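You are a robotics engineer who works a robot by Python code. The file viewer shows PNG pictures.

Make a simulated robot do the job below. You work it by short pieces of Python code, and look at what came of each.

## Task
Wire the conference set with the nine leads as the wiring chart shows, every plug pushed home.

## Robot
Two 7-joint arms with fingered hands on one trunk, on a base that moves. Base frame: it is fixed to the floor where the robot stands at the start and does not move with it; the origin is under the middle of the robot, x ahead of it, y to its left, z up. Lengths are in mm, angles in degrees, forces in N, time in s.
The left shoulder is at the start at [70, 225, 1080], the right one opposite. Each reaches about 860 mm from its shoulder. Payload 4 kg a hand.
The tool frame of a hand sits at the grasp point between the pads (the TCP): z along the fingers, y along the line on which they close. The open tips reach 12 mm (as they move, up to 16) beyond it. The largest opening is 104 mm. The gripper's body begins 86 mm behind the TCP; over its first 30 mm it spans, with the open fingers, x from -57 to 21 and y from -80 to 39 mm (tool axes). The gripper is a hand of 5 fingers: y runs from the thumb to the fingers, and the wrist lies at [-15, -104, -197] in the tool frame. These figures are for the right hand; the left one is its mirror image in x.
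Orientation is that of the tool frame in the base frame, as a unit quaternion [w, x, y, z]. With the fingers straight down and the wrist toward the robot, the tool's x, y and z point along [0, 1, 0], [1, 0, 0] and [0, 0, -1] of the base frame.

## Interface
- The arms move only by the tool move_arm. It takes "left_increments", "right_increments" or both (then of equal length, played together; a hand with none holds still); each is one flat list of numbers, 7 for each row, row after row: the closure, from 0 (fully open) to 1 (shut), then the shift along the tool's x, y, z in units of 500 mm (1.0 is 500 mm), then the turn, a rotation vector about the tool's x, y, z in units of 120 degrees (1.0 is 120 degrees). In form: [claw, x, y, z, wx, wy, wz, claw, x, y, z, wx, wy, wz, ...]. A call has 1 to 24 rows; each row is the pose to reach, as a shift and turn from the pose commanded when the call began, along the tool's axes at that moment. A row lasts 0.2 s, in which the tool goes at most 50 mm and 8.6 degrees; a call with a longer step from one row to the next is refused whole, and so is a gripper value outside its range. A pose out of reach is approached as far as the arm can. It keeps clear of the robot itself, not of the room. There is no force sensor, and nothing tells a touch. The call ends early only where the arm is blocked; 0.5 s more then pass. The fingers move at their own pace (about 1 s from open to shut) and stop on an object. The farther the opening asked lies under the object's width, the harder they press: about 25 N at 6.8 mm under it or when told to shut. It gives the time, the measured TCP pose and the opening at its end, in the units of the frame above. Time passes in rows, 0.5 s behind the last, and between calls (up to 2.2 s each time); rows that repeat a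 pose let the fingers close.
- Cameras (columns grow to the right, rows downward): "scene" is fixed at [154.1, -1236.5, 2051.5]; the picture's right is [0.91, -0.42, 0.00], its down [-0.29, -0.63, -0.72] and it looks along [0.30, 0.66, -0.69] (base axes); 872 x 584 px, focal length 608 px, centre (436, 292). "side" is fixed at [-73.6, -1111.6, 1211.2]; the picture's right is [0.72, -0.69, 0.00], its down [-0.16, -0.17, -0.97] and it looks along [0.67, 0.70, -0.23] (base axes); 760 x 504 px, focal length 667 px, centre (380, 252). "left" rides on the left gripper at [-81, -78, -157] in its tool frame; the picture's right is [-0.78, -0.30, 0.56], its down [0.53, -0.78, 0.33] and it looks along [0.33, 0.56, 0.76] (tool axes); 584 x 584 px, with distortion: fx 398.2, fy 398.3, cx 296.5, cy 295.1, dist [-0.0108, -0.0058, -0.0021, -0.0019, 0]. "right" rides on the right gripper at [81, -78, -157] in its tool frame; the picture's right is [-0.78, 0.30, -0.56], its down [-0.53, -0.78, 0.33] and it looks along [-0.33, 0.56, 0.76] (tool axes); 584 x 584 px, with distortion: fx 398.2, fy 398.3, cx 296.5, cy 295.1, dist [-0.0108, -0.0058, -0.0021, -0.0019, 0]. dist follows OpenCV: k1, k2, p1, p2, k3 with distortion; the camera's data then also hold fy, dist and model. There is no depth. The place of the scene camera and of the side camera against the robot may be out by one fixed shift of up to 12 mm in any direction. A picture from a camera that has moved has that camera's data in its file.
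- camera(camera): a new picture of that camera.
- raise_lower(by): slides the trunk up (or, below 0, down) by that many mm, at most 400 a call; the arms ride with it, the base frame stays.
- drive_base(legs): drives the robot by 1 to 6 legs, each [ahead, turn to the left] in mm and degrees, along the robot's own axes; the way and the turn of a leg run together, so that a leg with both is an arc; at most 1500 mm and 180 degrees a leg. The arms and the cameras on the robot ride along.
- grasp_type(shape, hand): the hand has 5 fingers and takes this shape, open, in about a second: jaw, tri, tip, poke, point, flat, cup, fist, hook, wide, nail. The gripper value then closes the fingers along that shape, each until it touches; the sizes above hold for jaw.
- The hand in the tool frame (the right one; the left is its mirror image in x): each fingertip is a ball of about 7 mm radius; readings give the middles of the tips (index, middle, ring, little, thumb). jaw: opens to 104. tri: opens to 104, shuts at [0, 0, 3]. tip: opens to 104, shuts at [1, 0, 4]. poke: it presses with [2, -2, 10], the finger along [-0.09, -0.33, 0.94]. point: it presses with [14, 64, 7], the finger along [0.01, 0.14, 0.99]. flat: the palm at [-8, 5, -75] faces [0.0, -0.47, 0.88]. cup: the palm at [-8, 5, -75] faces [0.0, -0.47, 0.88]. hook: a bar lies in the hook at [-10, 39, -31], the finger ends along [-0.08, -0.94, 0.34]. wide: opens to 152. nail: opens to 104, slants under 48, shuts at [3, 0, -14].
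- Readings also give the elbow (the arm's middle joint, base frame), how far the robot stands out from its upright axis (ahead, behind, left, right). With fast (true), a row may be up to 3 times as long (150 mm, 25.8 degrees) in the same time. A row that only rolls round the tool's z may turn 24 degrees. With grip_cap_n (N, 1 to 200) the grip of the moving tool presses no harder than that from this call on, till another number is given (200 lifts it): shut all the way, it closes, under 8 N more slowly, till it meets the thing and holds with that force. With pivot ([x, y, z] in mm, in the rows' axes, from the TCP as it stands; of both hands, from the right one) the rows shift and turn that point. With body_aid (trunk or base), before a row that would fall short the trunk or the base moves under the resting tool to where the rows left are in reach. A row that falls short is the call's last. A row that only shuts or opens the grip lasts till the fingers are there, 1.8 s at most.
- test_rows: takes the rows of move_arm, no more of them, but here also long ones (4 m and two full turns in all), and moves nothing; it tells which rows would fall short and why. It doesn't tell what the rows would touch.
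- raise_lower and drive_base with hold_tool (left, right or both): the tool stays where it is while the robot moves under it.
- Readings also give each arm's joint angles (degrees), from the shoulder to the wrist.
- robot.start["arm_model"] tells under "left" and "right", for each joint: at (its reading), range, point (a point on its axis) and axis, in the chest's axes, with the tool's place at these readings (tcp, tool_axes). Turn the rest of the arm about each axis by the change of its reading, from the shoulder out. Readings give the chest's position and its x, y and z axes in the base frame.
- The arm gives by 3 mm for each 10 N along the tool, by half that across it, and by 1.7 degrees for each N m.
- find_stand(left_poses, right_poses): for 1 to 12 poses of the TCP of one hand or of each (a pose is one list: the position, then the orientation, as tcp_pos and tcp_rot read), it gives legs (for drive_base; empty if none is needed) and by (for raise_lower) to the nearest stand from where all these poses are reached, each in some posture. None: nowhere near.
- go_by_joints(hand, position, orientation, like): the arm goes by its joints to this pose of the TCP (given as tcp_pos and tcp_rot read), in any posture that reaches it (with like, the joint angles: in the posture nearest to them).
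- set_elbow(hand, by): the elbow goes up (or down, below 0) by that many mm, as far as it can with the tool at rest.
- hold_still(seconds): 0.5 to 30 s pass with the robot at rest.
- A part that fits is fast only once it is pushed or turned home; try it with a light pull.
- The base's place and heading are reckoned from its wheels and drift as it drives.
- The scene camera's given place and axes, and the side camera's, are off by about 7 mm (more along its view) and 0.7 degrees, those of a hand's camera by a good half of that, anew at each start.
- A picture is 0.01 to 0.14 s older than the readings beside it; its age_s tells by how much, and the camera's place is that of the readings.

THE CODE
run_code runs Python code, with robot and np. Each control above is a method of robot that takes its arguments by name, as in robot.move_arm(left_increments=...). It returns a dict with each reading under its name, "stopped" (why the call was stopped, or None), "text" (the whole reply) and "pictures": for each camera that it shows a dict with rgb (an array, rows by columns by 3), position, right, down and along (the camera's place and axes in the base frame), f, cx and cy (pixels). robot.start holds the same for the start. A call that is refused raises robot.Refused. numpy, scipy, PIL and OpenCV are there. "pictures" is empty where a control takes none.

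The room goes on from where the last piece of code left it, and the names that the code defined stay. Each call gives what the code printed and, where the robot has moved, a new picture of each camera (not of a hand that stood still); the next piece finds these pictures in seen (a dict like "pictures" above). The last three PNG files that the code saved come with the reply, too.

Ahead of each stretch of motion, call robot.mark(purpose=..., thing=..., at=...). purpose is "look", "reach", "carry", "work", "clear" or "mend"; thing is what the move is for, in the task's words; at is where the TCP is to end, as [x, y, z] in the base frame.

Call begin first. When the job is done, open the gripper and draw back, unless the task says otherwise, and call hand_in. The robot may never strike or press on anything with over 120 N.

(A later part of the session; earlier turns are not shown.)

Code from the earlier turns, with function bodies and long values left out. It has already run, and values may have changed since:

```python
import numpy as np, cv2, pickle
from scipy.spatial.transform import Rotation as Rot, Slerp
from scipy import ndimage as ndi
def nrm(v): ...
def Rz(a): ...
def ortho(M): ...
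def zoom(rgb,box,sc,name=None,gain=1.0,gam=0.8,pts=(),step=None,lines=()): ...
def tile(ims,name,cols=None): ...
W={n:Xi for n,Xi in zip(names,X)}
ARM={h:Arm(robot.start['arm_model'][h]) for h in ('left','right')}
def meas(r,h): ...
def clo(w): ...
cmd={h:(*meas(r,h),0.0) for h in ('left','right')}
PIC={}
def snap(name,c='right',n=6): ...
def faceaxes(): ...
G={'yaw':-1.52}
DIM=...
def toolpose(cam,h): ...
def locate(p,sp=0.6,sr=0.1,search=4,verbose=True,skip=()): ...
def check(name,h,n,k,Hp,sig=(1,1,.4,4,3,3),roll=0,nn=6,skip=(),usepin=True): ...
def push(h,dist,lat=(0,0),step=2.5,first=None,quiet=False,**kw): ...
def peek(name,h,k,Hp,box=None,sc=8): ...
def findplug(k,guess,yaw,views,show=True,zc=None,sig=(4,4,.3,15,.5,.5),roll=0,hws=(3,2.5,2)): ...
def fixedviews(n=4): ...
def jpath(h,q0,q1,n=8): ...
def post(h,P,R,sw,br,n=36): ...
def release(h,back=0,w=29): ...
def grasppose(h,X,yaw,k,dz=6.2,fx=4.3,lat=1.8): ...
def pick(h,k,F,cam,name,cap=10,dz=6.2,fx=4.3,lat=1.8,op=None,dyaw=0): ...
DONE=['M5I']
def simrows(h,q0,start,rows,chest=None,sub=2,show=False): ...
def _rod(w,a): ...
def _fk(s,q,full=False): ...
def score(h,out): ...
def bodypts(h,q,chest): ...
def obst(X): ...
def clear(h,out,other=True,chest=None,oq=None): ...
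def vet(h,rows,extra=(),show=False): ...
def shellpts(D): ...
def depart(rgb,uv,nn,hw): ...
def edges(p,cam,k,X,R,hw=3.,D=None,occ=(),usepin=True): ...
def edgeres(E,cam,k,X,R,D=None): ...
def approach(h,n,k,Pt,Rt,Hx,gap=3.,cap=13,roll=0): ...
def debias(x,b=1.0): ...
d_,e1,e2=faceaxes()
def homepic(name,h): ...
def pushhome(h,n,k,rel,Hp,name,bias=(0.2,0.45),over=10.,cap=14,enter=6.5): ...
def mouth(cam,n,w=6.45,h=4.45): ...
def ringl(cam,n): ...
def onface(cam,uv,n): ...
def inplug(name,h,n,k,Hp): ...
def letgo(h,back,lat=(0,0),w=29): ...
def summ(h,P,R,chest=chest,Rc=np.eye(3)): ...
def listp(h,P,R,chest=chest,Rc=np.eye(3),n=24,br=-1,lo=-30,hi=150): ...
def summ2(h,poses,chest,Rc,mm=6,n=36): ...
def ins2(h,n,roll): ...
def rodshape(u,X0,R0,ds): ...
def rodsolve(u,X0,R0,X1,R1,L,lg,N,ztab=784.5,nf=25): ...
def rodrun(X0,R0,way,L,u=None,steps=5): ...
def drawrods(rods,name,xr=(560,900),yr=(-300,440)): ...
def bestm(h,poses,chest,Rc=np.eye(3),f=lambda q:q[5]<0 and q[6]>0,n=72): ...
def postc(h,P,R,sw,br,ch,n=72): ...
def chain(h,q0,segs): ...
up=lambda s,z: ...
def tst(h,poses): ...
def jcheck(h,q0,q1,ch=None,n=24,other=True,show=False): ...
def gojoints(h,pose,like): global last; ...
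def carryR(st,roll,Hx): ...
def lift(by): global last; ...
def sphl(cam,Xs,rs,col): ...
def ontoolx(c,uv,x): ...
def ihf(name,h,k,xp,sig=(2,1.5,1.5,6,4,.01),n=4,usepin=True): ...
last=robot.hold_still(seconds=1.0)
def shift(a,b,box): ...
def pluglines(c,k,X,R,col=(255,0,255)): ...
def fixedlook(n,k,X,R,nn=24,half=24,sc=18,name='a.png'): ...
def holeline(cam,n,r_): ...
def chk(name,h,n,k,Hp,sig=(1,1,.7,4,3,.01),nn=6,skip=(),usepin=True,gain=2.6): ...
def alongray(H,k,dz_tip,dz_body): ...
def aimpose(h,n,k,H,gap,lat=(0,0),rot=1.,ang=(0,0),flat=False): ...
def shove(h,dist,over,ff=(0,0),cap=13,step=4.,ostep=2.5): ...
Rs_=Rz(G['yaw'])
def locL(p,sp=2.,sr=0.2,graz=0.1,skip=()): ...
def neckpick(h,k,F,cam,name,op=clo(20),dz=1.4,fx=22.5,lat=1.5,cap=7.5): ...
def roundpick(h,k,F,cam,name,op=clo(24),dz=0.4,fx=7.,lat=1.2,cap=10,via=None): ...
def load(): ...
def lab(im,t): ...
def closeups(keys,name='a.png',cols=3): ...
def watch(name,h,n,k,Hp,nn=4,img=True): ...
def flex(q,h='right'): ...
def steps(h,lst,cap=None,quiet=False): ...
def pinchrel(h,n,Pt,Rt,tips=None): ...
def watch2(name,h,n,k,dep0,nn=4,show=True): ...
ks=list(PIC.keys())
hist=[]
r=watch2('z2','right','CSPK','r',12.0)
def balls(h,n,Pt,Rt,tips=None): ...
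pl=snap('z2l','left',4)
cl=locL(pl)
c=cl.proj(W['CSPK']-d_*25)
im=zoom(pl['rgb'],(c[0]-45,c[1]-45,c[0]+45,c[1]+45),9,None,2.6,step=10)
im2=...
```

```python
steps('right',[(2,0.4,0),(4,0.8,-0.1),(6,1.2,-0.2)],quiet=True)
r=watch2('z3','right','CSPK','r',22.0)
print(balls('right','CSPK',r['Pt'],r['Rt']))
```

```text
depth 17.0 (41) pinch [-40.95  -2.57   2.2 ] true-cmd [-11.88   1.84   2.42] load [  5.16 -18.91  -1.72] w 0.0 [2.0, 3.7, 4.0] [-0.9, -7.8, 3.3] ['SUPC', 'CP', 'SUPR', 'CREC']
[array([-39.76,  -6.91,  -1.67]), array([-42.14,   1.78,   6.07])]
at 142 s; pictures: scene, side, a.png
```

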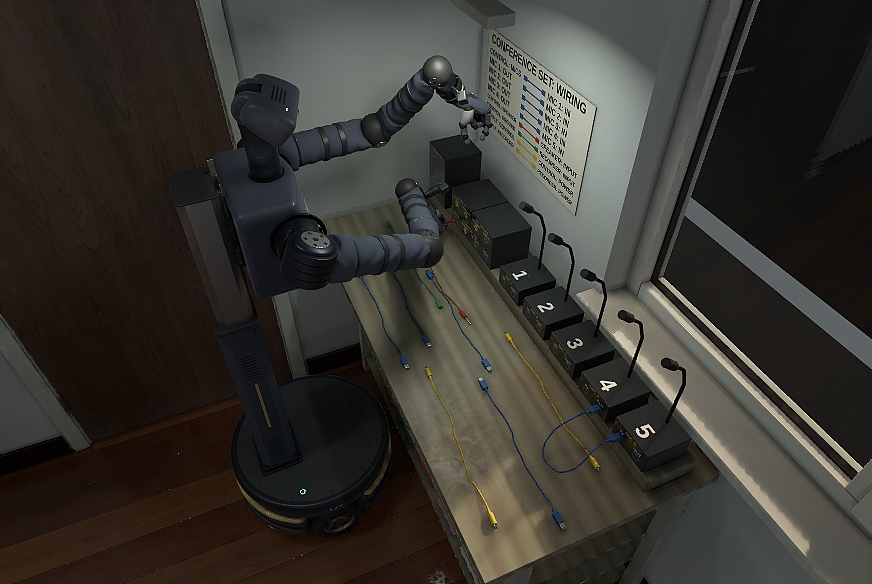

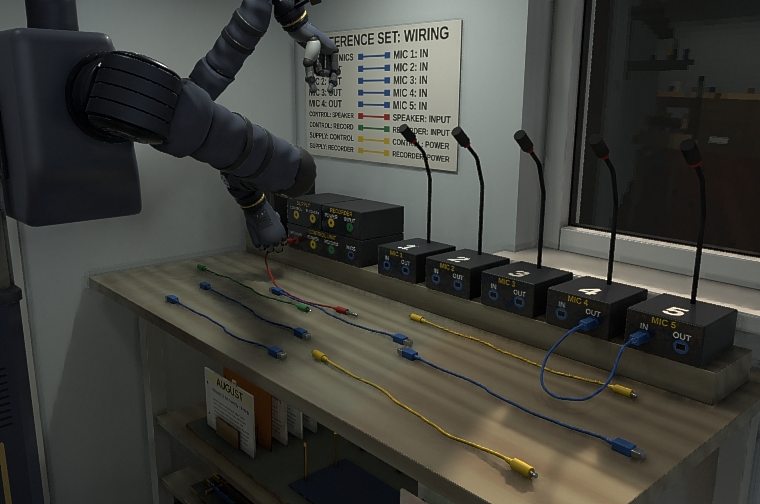

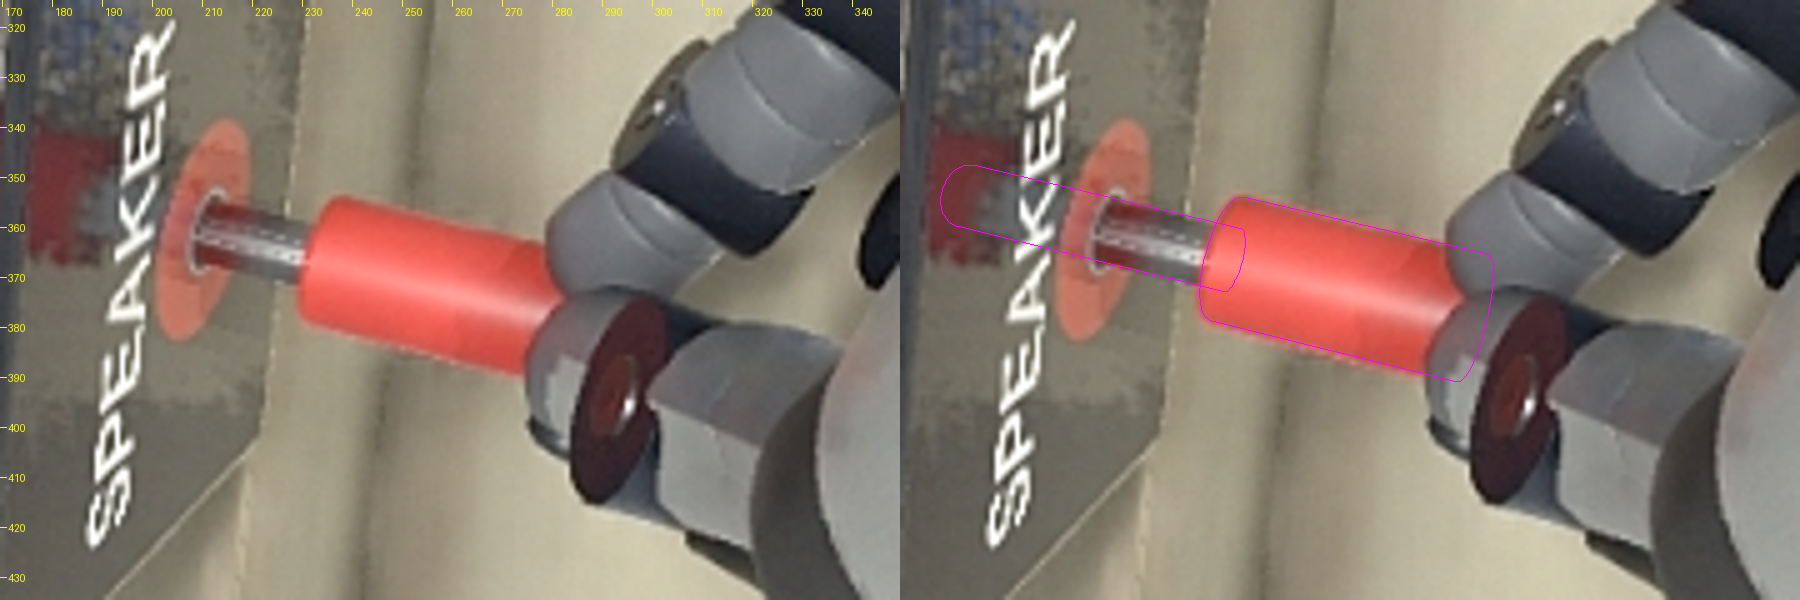

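```python
from scipy.optimize import least_squares
def rec(k_,h='right',n='CSPK'):
    p=PIC[k_]; cam=locate(p,1.5,0.15,search=4,skip=list(DONE)+[n],verbose=False); Pt,Rt=toolpose(cam,h); r=p['r']
    ld=np.degrees(Rot.from_matrix(ortho(np.array(r['chest axes']).T)).as_rotvec())*100
    return dict(k=k_,dl=Rs_.T@(Pt-p['cmd'][0]),ld=ld,Pt=Pt,Rt=Rt,rot=Rs_.T@np.degrees(Rot.from_matrix(Rt@p['cmd'][1].T).as_rotvec()),ch=np.array(r['chest position']),q=np.array(r[h+'_joint angles']),cmd=p['cmd'],r=r)
REC=[rec(k_) for k_ in ['iRa2','iRa3','iRa4','iRa5','iRa6','iRb1','iRb2','iRb3','iRb4','iRb5','iRb6','iRb7','iRb8','iRb9','iRb10','iRb11','iRb12','iRb13','z1','z2','z3']]
Dl=np.array([q['dl'] for q in REC]); Ld=np.array([q['ld'] for q in REC])
Xr=np.c_[Dl,np.ones(len(Dl))]; B,res,_,_=np.linalg.lstsq(Xr,Ld,rcond=None); print(B.T, np.std(Xr@B-Ld,0))
cov=np.linalg.inv(Xr.T@Xr); print(np.sqrt(np.diag(cov)))
for q in REC:
    Pf,Rf=ARM['right'].fk(q['q']); ax=ortho(np.array(q['r']['chest axes']).T); Pn=np.array([259.,0.8,1192.8])+Pf
    print(q['k'],q['dl'],q['ld'],'rot',q['rot'],'fk-cmd',Rs_.T@(Pn-q['cmd'][0]),q['ch'])
```

```text
[[-0.51 -1.92 -0.66  3.47]
 [ 1.43  1.14 -1.3   0.46]
 [ 0.09  0.8   0.24 -2.68]] [0.81 0.94 0.51]
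[0.15 0.46 0.53 0.97]
iRa2 [-0.99  2.    0.36] [-0.    1.72 -1.15] rot [0.07 0.23 0.03] fk-cmd [-0.06  1.27  1.84] [ 258.5    0.8 1191.5]
iRa3 [-0.78  1.79  0.59] [ 0.57  1.15 -1.15] rot [0.22 0.12 0.13] fk-cmd [0.33 0.37 1.86] [ 258.5    0.7 1191.5]
iRa4 [-0.6   1.44  0.35] [-0.57  1.15 -1.15] rot [0.15 0.17 0.11] fk-cmd [0.45 0.61 2.09] [ 258.5    0.9 1191.5]
iRa5 [-1.07 -0.41  1.82] [ 5.73 -3.44 -2.86] rot [0.16 0.02 0.06] fk-cmd [0.43 0.19 3.  ] [ 257.3   -0.7 1191.4]
iRa6 [-0.26  1.34  0.13] [-0.    1.72 -1.72] rot [0.14 0.11 0.11] fk-cmd [0.34 0.71 1.62] [ 259.     1.6 1191.2]
iRb1 [-0.26  2.13 -0.08] [ 0.    0.57 -1.15] rot [-0.09 -0.08  0.38] fk-cmd [0.26 1.44 0.16] [ 258.5    1.  1193.5]
iRb2 [-0.73  2.23  0.48] [ 0.    1.15 -1.15] rot [-0.15  0.09  0.17] fk-cmd [0.16 1.38 1.18] [ 258.6    1.  1193.5]
iRb3 [-0.62  1.48  0.32] [-0.57  1.15 -1.15] rot [-0.21  0.11  0.16] fk-cmd [0.83 0.16 0.87] [ 258.6    1.1 1193.5]
iRb4 [-3.94  2.23  0.71] [ 0.57 -3.44 -1.15] rot [-0.16  0.25  0.22] fk-cmd [-2.28  1.71  0.88] [ 258.1    1.1 1192.9]
iRb5 [-1.76  1.62  1.02] [ 0.   -1.72 -1.15] rot [-0.16  0.18  0.2 ] fk-cmd [-0.44  0.65  1.33] [ 258.5    1.1 1192.9]
iRb6 [-5.12  2.34  1.27] [ 1.15 -7.45 -1.15] rot [-0.11  0.25  0.28] fk-cmd [-2.91  1.56  0.98] [ 255.6   -0.2 1193.2]
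iRb7 [-7.09  2.57  1.82] [ 1.15 -8.59 -0.57] rot [-0.07  0.32  0.37] fk-cmd [-5.51  2.42  1.26] [ 255.3   -0.2 1193.2]
iRb8 [-9.09  2.36  2.4 ] [  1.72 -12.61  -0.57] rot [-0.01  0.4   0.53] fk-cmd [-5.88  1.56  1.64] [ 255.5    0.7 1193.8]
iRb9 [-7.14 -0.89  5.12] [  4.58 -18.33  -2.86] rot [-0.08  0.15  0.27] fk-cmd [-4.3  -0.24  3.66] [ 254.1   -0.2 1193.3]
iRb10 [-0.63  2.57  0.24] [-1.15  1.72  0.  ] rot [-0.18  0.15  0.18] fk-cmd [0.28 1.35 0.76] [ 258.1    0.9 1192.6]
iRb11 [-0.54  1.75  0.52] [ 0.    0.57 -1.15] rot [-0.17  0.15  0.16] fk-cmd [0.31 1.39 1.58] [ 257.9    0.7 1192.6]
iRb12 [-7.92  2.24  2.11] [ 1.15 -9.17 -0.57] rot [-0.09  0.36  0.36] fk-cmd [-5.71  1.52  1.44] [ 256.9    0.6 1194. ]
iRb13 [-12.57   3.06   2.78] [  2.29 -17.76  -0.  ] rot [0.   0.63 0.64] fk-cmd [-9.3   2.68  0.98] [ 254.5    0.1 1193. ]
z1 [-12.17   4.03   1.74] [  0.57 -15.47  -0.57] rot [0.03 0.66 0.68] fk-cmd [-9.24  3.17  0.23] [ 255.9    1.3 1192.7]
z2 [-7.    2.28  1.79] [ 2.86 -7.45 -2.86] rot [-0.05  0.48  0.44] fk-cmd [-5.66  2.49  1.22] [ 258.2   -0.3 1193. ]
z3 [-11.93   1.5    2.42] [  5.16 -18.91  -1.72] rot [-0.1   0.5   0.46] fk-cmd [-8.87  1.89  0.71] [ 254.8   -0.5 1192.1]
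at 142 s; pictures: none, as the robot has not moved
```

```python
steps('right',[(0,-1.4,0.5),(0,-2.8,1.0)],quiet=True)
r=watch2('z4','right','CSPK','r',22.0)
print(balls('right','CSPK',r['Pt'],r['Rt']))
```

```text
depth 18.9 (41) pinch [-39.02  -3.73   2.73] true-cmd [-9.9   3.42  1.95] load [  1.72 -13.18   0.  ] w 0.0 [2.0, 3.7, 4.0] [-0.9, -7.8, 3.3] ['SUPC', 'CP', 'SUPR', 'CREC']
[array([-37.83,  -8.07,  -1.14]), array([-40.22,   0.62,   6.61])]
at 142 s; pictures: scene, side, a.png
```

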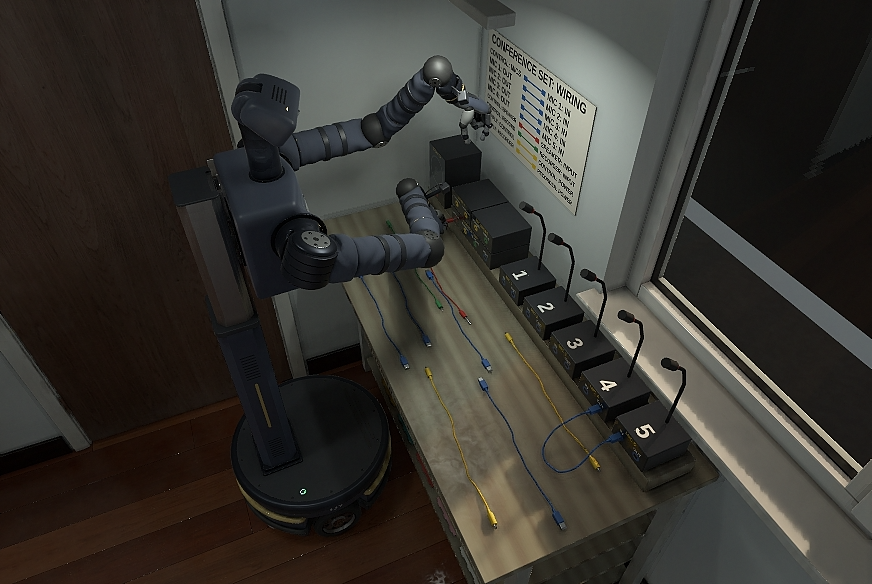

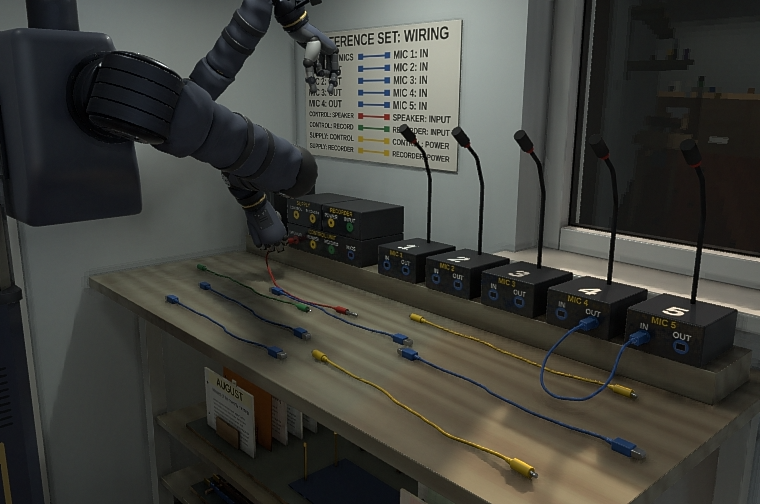

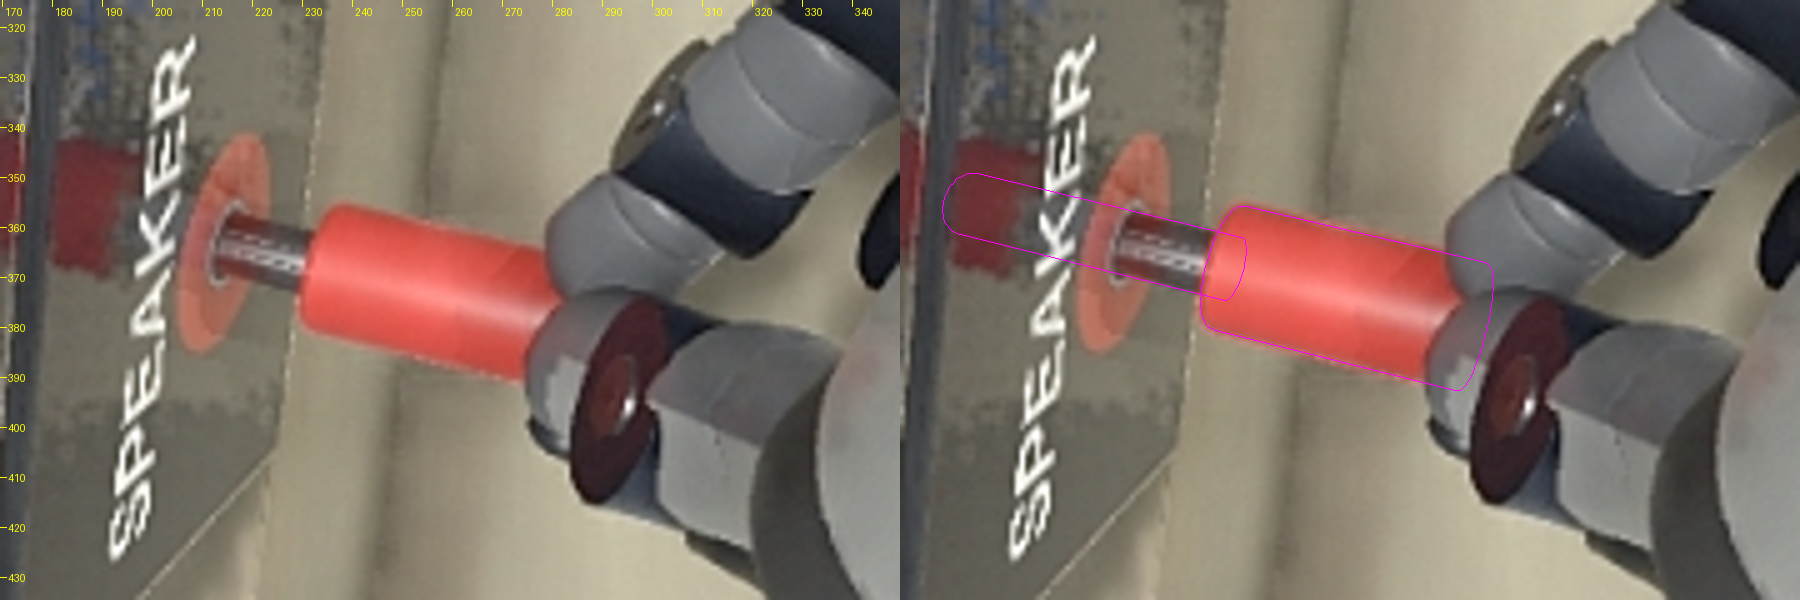

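```python
steps('right',[(1,-0.2,0.7),(2,-0.4,1.4)],quiet=True)
r=watch2('z5','right','CSPK','r',24.0)
print(balls('right','CSPK',r['Pt'],r['Rt']))
```

```text
depth 19.8 (39) pinch [-35.32  -4.9    4.23] true-cmd [-6.7   1.52  2.12] load [  4.01 -10.31  -2.86] w 0.0 [1.6, 1.2, 4.6] [-4.0, -6.5, 2.0] ['SUPC', 'CP', 'SUPR', 'CREC']
[array([-32.43,  -8.08,   1.82]), array([-38.22,  -1.71,   6.65])]
at 143 s; pictures: scene, right, side, a.png
```

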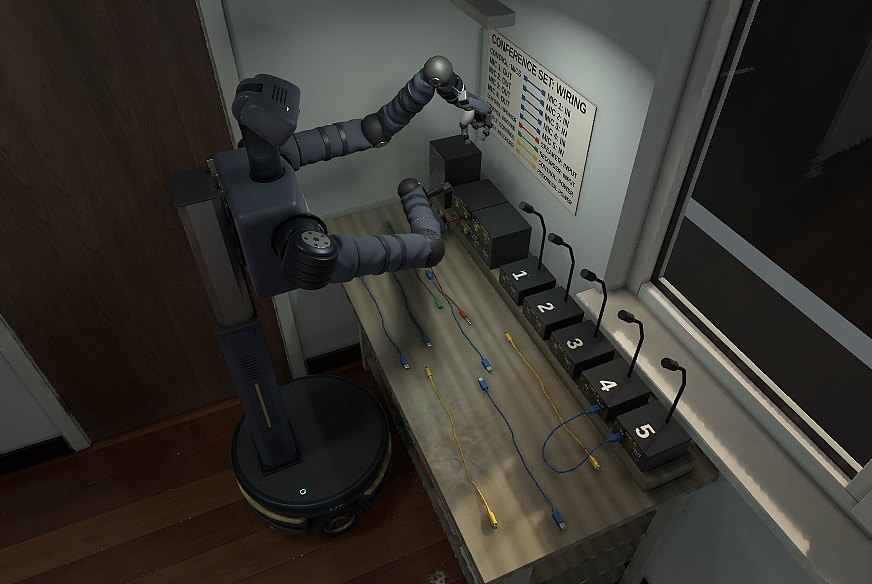

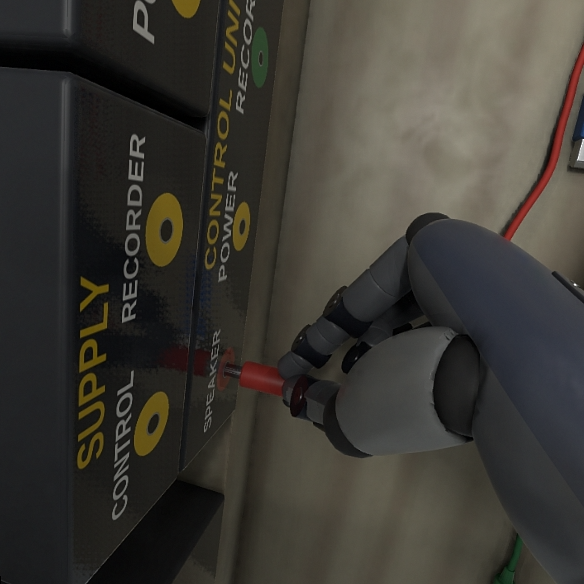

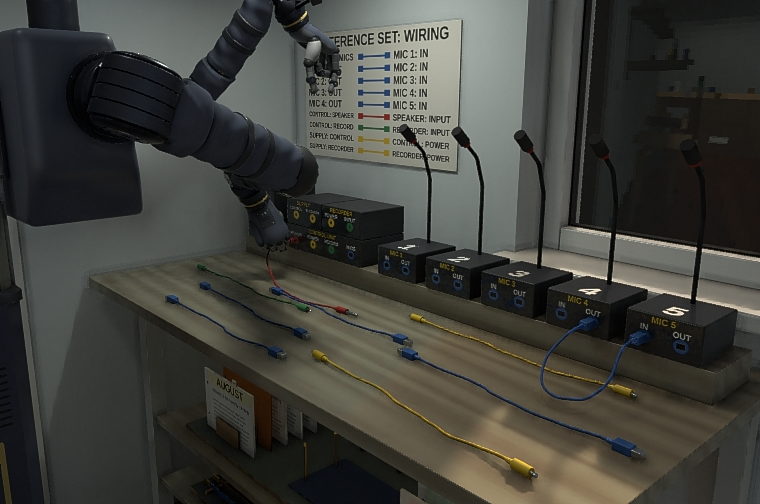

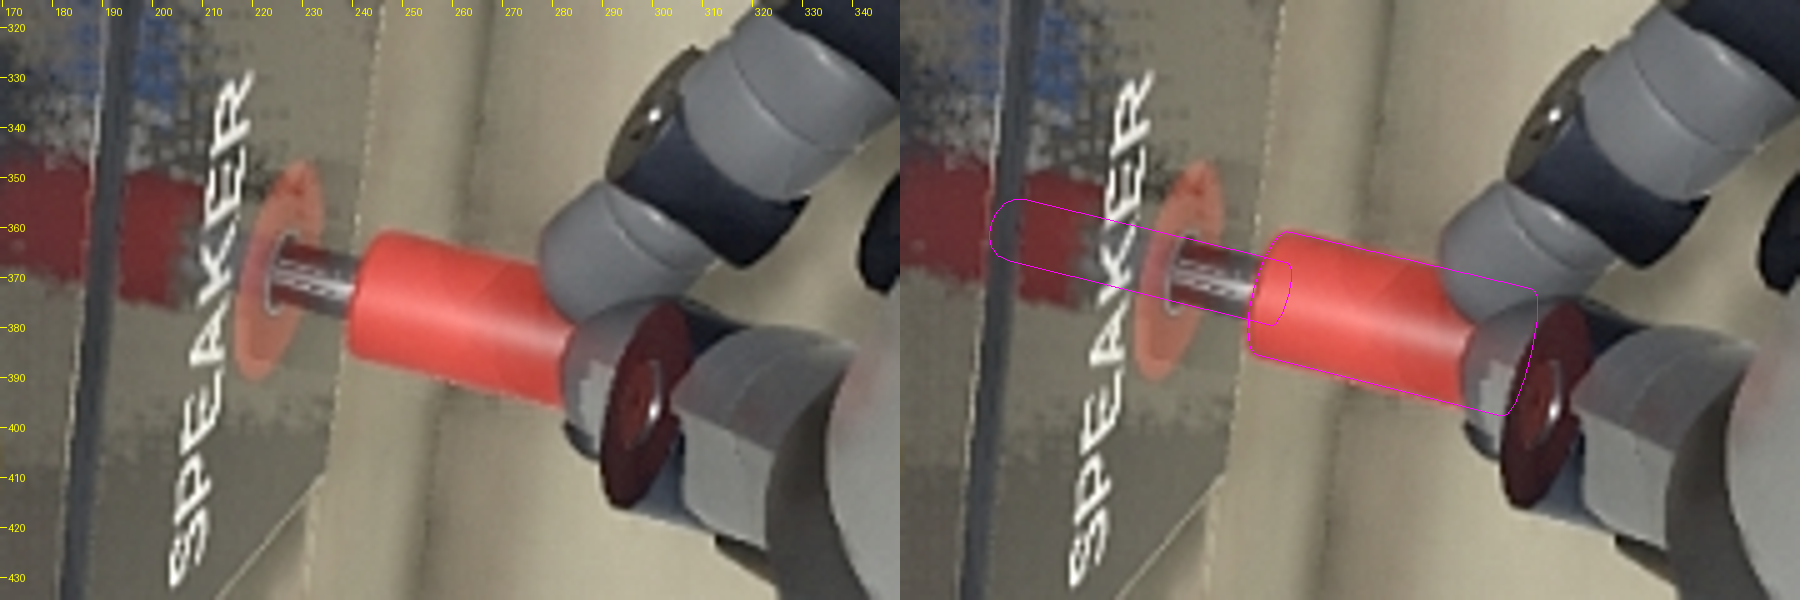

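```python
def relcmd(h,n): return Rz(G['yaw']).T@(cmd[h][0]-W[n])
def goto(h,n,lst,cap=None,quiet=True):
    """absolute commanded positions in the socket's frame"""
    c0=relcmd(h,n); return steps(h,[tuple(np.array(s[:3])-c0)+tuple(s[3:]) for s in lst],cap,quiet)
print(relcmd('right','CSPK'))
robot.mark(purpose='mend',thing='red plug in CONTROL SPEAKER',at=[float(v) for v in np.round(W['CSPK']-d_*45,0)])
goto('right','CSPK',[(-35,-9.5,2.6,1.0),(-43,-8.5,2.2,clo(20)),(-45.5,-5.5,1.2,clo(20)),(-45.5,-4.15,0.9,clo(20)),(-45.5,-4.15,0.9,1.0)],cap=14)
r=watch2('z6','right','CSPK','r',22.0)
print(balls('right','CSPK',r['Pt'],r['Rt']))
```

```text
[-29.79 -10.45   2.39]
  depth 20.0 (43) pinch [-44.48  -0.38   0.28] true-cmd [-1.49  1.29  0.73] load [ 0.57  0.57 -1.72] w 0.0 [0.7, 6.0, 4.6] [-0.3, -7.5, 2.9] ['SUPC', 'CP', 'SUPR', 'CREC']
[array([-43.74,  -4.67,  -4.97]), array([-45.23,   3.91,   5.53])]
at 145 s; pictures: scene, right, side, a.png
```

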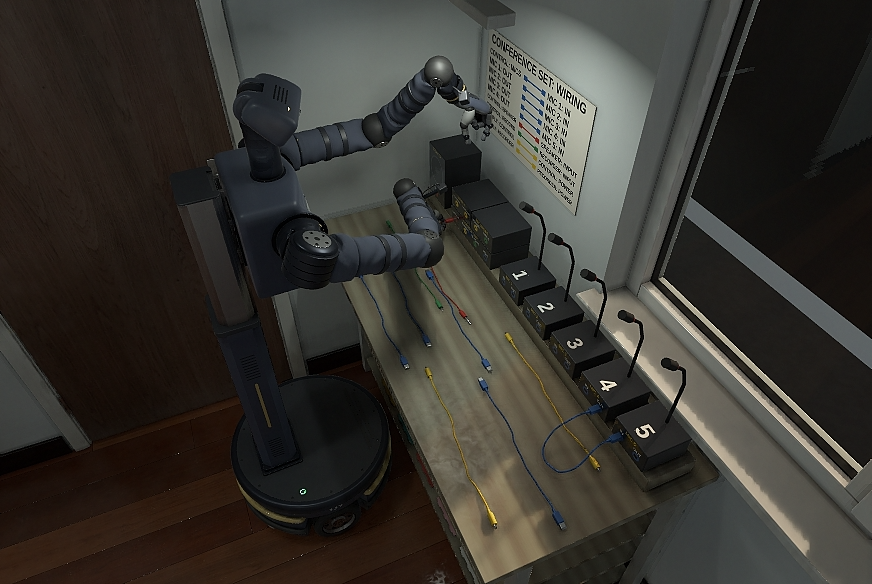

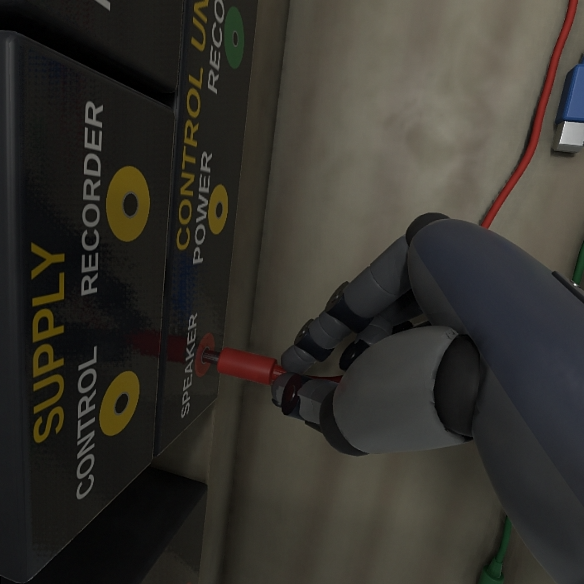

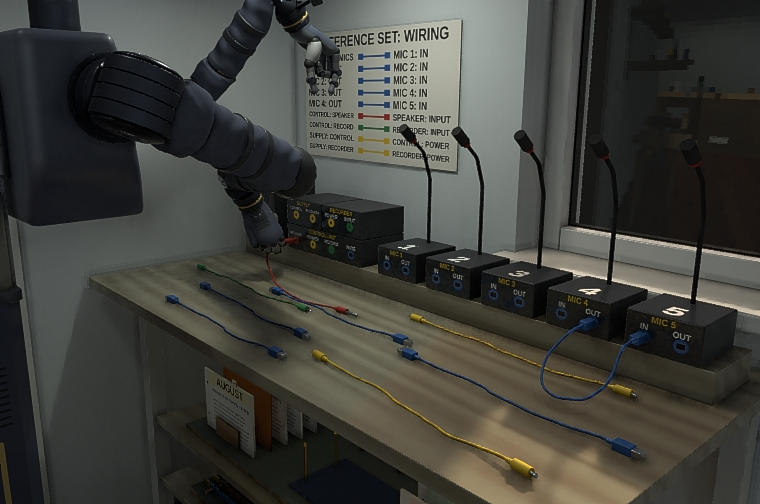

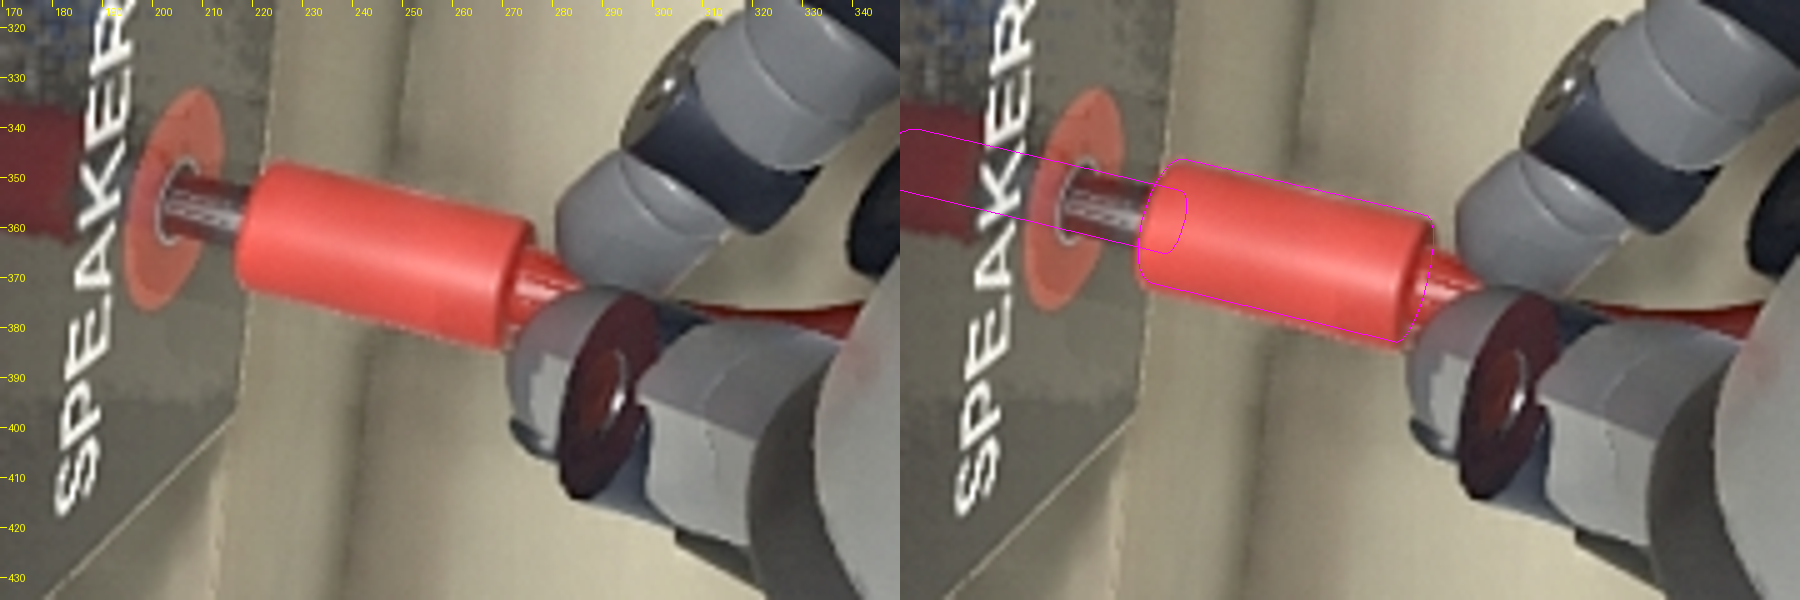

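```python
robot.mark(purpose='work',thing='red plug in CONTROL SPEAKER',at=[float(v) for v in np.round(W['CSPK']-d_*32,0)])
y0,z0=-3.9,0.7
goto('right','CSPK',[(-42,y0,z0),(-39,y0-.7,z0-.2),(-36.5,y0-1.3,z0-.35),(-34,y0-1.8,z0-.45),(-31.5,y0-1.9,z0-.5),(-29,y0-1.9,z0-.5)],cap=14)
r=watch2('z7','right','CSPK','r',26.0)
print(balls('right','CSPK',r['Pt'],r['Rt']))
```

```text
depth 23.2 (36) pinch [-36.1   -1.12   0.98] true-cmd [-9.23  1.57  1.95] load [  3.44 -12.61  -0.57] w 0.0 [2.1, 6.5, 4.8] [-2.9, -9.4, 3.0] ['SUPC', 'CP', 'SUPR', 'CREC']
[array([-33.81,  -7.14,  -4.39]), array([-38.39,   4.9 ,   6.34])]
at 147 s; pictures: scene, right, side, a.png
```

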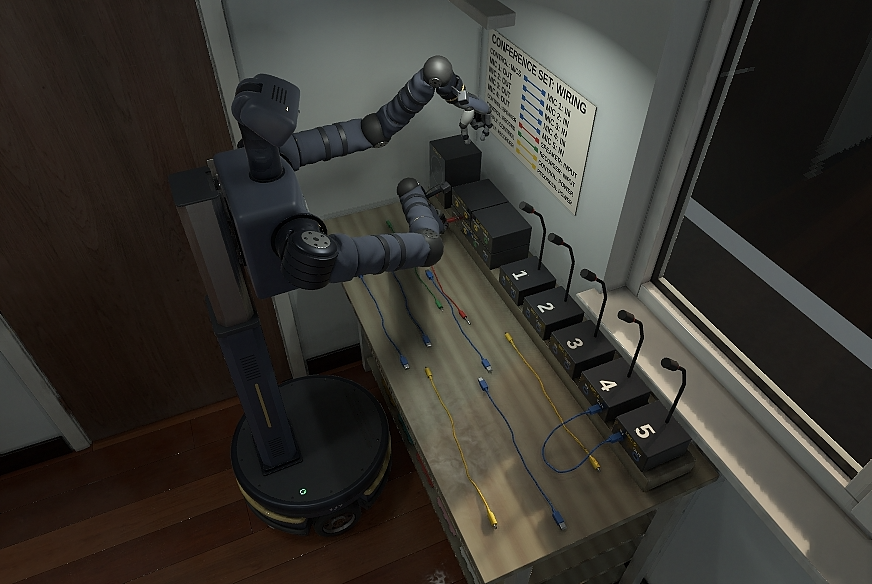

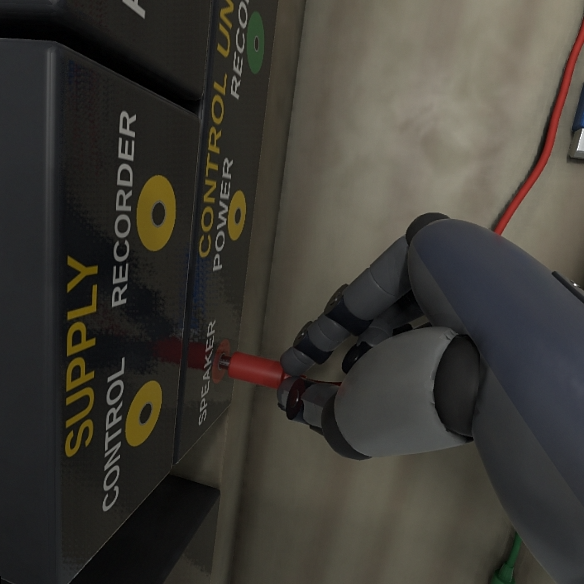

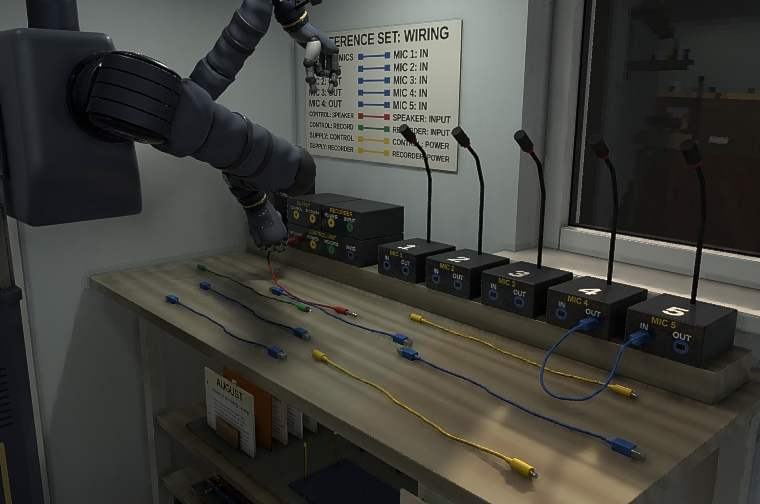

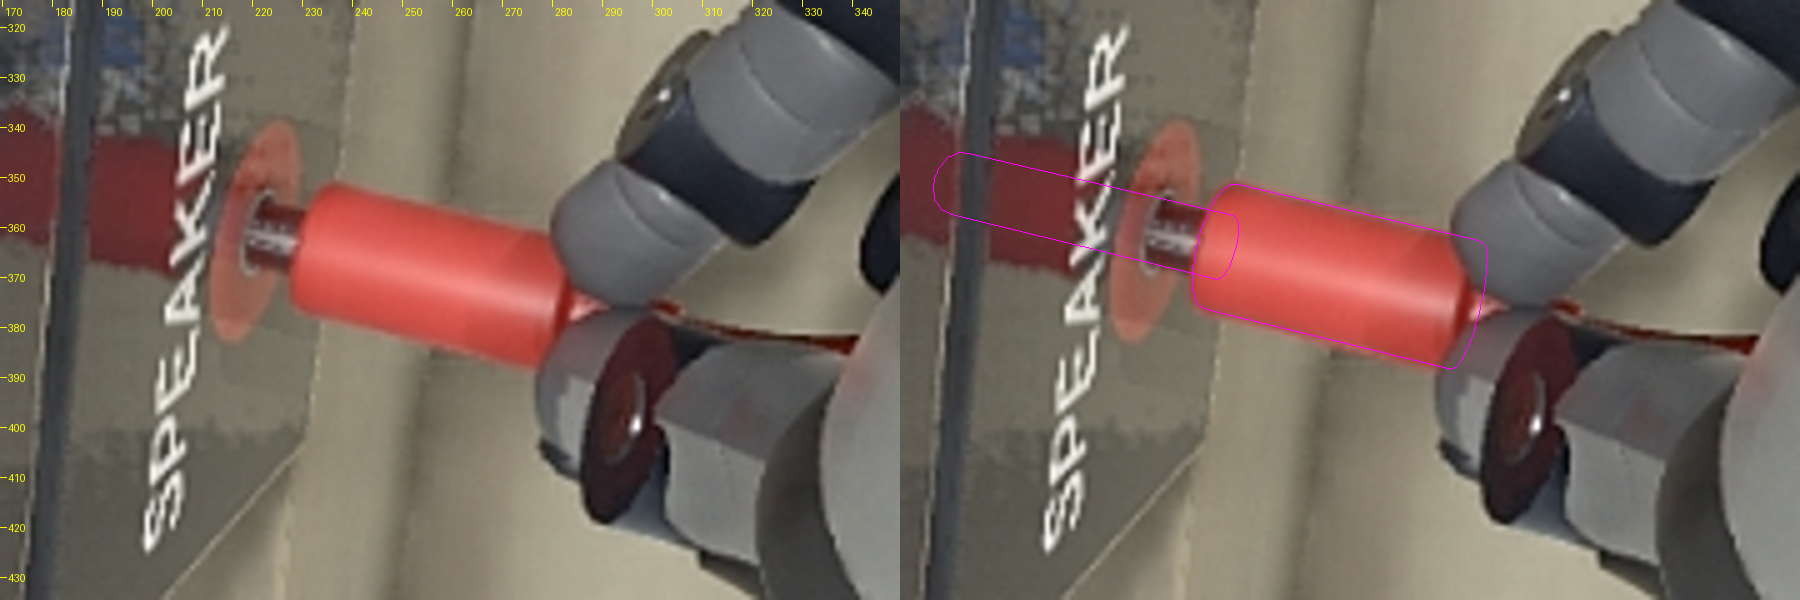

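```python
steps('right',[(1.5,-0.9,0.1),(3.5,-1.5,0.2),(5.5,-1.7,0.2),(7,-1.7,0.2)],cap=18,quiet=True)
r=watch2('z8','right','CSPK','r',28.0)
print(balls('right','CSPK',r['Pt'],r['Rt']))
```

```text
depth 30.9 (10) pinch [-30.44  -1.35   1.27] true-cmd [-10.05   2.63   1.6 ] load [  2.29 -13.18  -0.57] w 0.0 [1.3, 5.3, 4.2] [-2.9, -9.4, 3.0] ['SUPC', 'CP', 'SUPR', 'CREC']
[array([-28.62,  -6.94,  -3.66]), array([-32.26,   4.24,   6.19])]
at 148 s; pictures: scene, right, side, a.png
```

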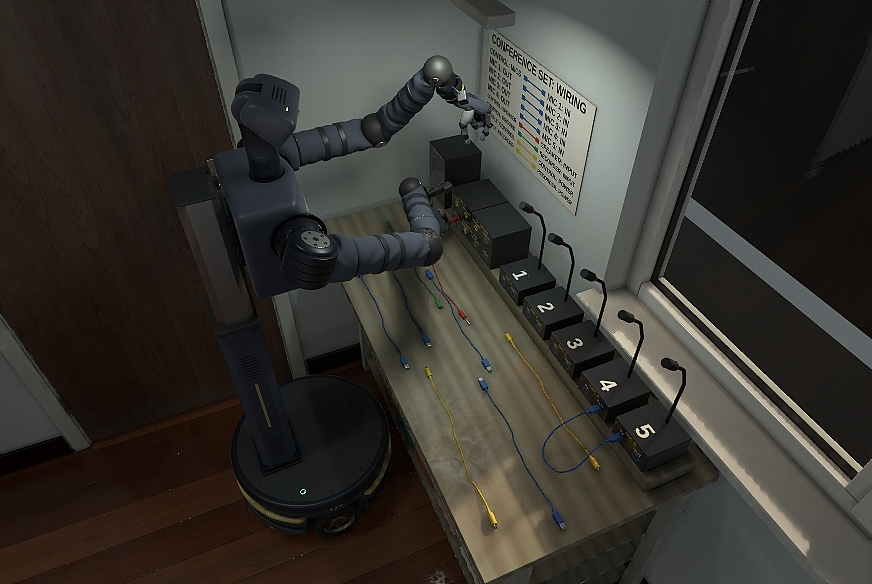

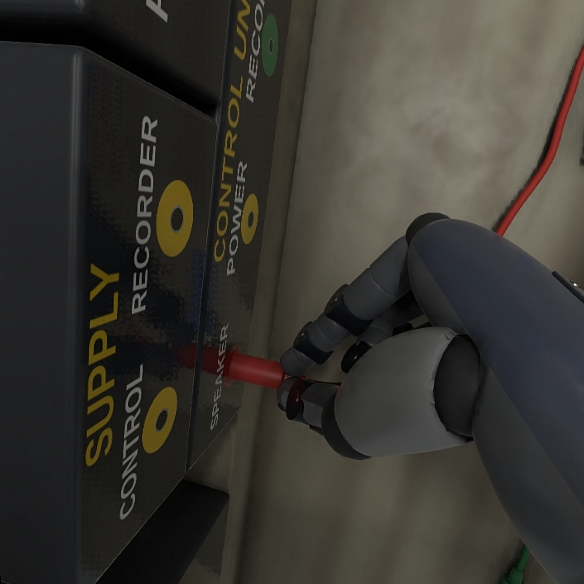

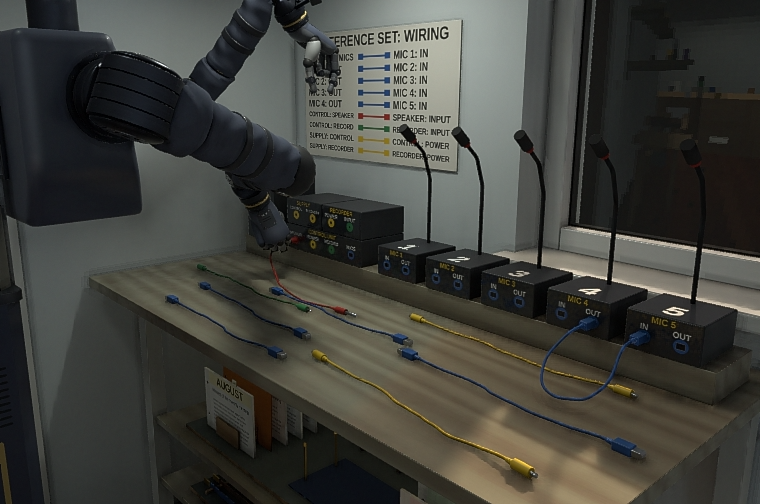

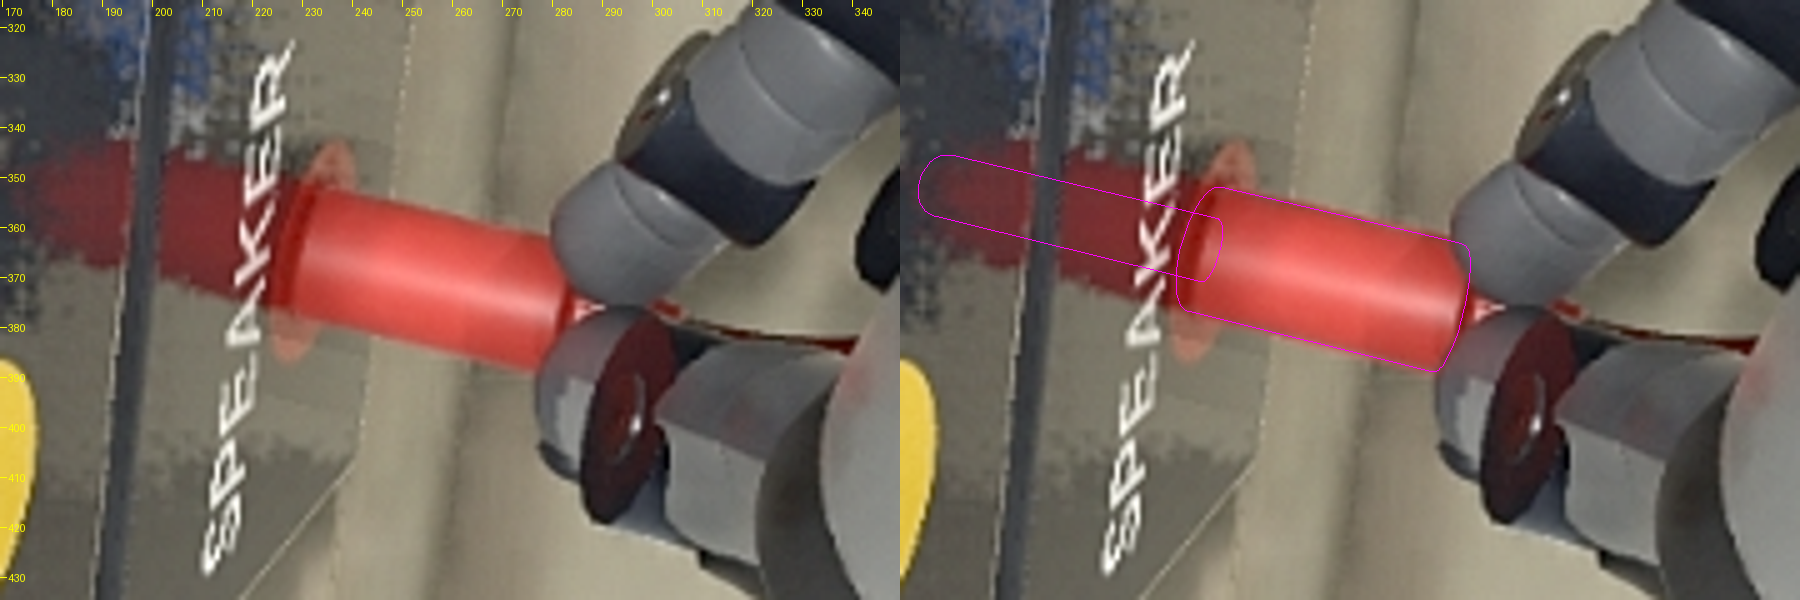

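```python
steps('right',[(1.5,-0.5,0),(3.0,-0.9,-0.1)],cap=18,quiet=True)
def rearfit(name,h,n,k,cam=None,rng=(-4,1.6)):
    """depth from the rear rim of a round plug"""
    p=PIC[name]; D=DIM[k]; dd,e1,e2=faceaxes(); vd=nrm(W[n]-cam.C); sd=nrm(np.cross(dd,vd)); up_=np.cross(sd,dd); up_*=-np.sign(up_@vd)
    g=p['rgb'].astype(float).sum(2); a=np.radians(np.arange(-25,26,5))[:,None]; rim=(np.sin(a)*sd+np.cos(a)*up_)*(D['w']-.3); xs=np.arange(-3,3,.1)
    f=[ndi.map_coordinates(g,cam.proj(W[n]+dd*x+rim)[:,::-1].T,order=1).mean() for x in xs]; return xs,np.array(f)
r=watch2('z9','right','CSPK','r',28.0)
print(balls('right','CSPK',r['Pt'],r['Rt']))
cam=r['cam']; p=PIC['z9']
im=zoom(p['rgb'],(205,335,300,400),9,None,2.8,step=10); im2=zoom(p['rgb'],(205,335,300,400),9,None,2.8,lines=pluglines(cam,'r',W['CSPK']-d_*12.8,Rz(G['yaw'])))
tile([im,im2],'a.png')
```

```text
depth 30.9 (12) pinch [-30.11  -1.46   1.34] true-cmd [-12.69   3.49   1.77] load [  1.72 -16.04  -0.57] w 0.0 [1.3, 5.3, 4.2] [-2.9, -9.4, 3.0] ['SUPC', 'CP', 'SUPR', 'CREC']
[array([-28.29,  -7.04,  -3.6 ]), array([-31.93,   4.12,   6.27])]
at 149 s; pictures: scene, side, a.png
```

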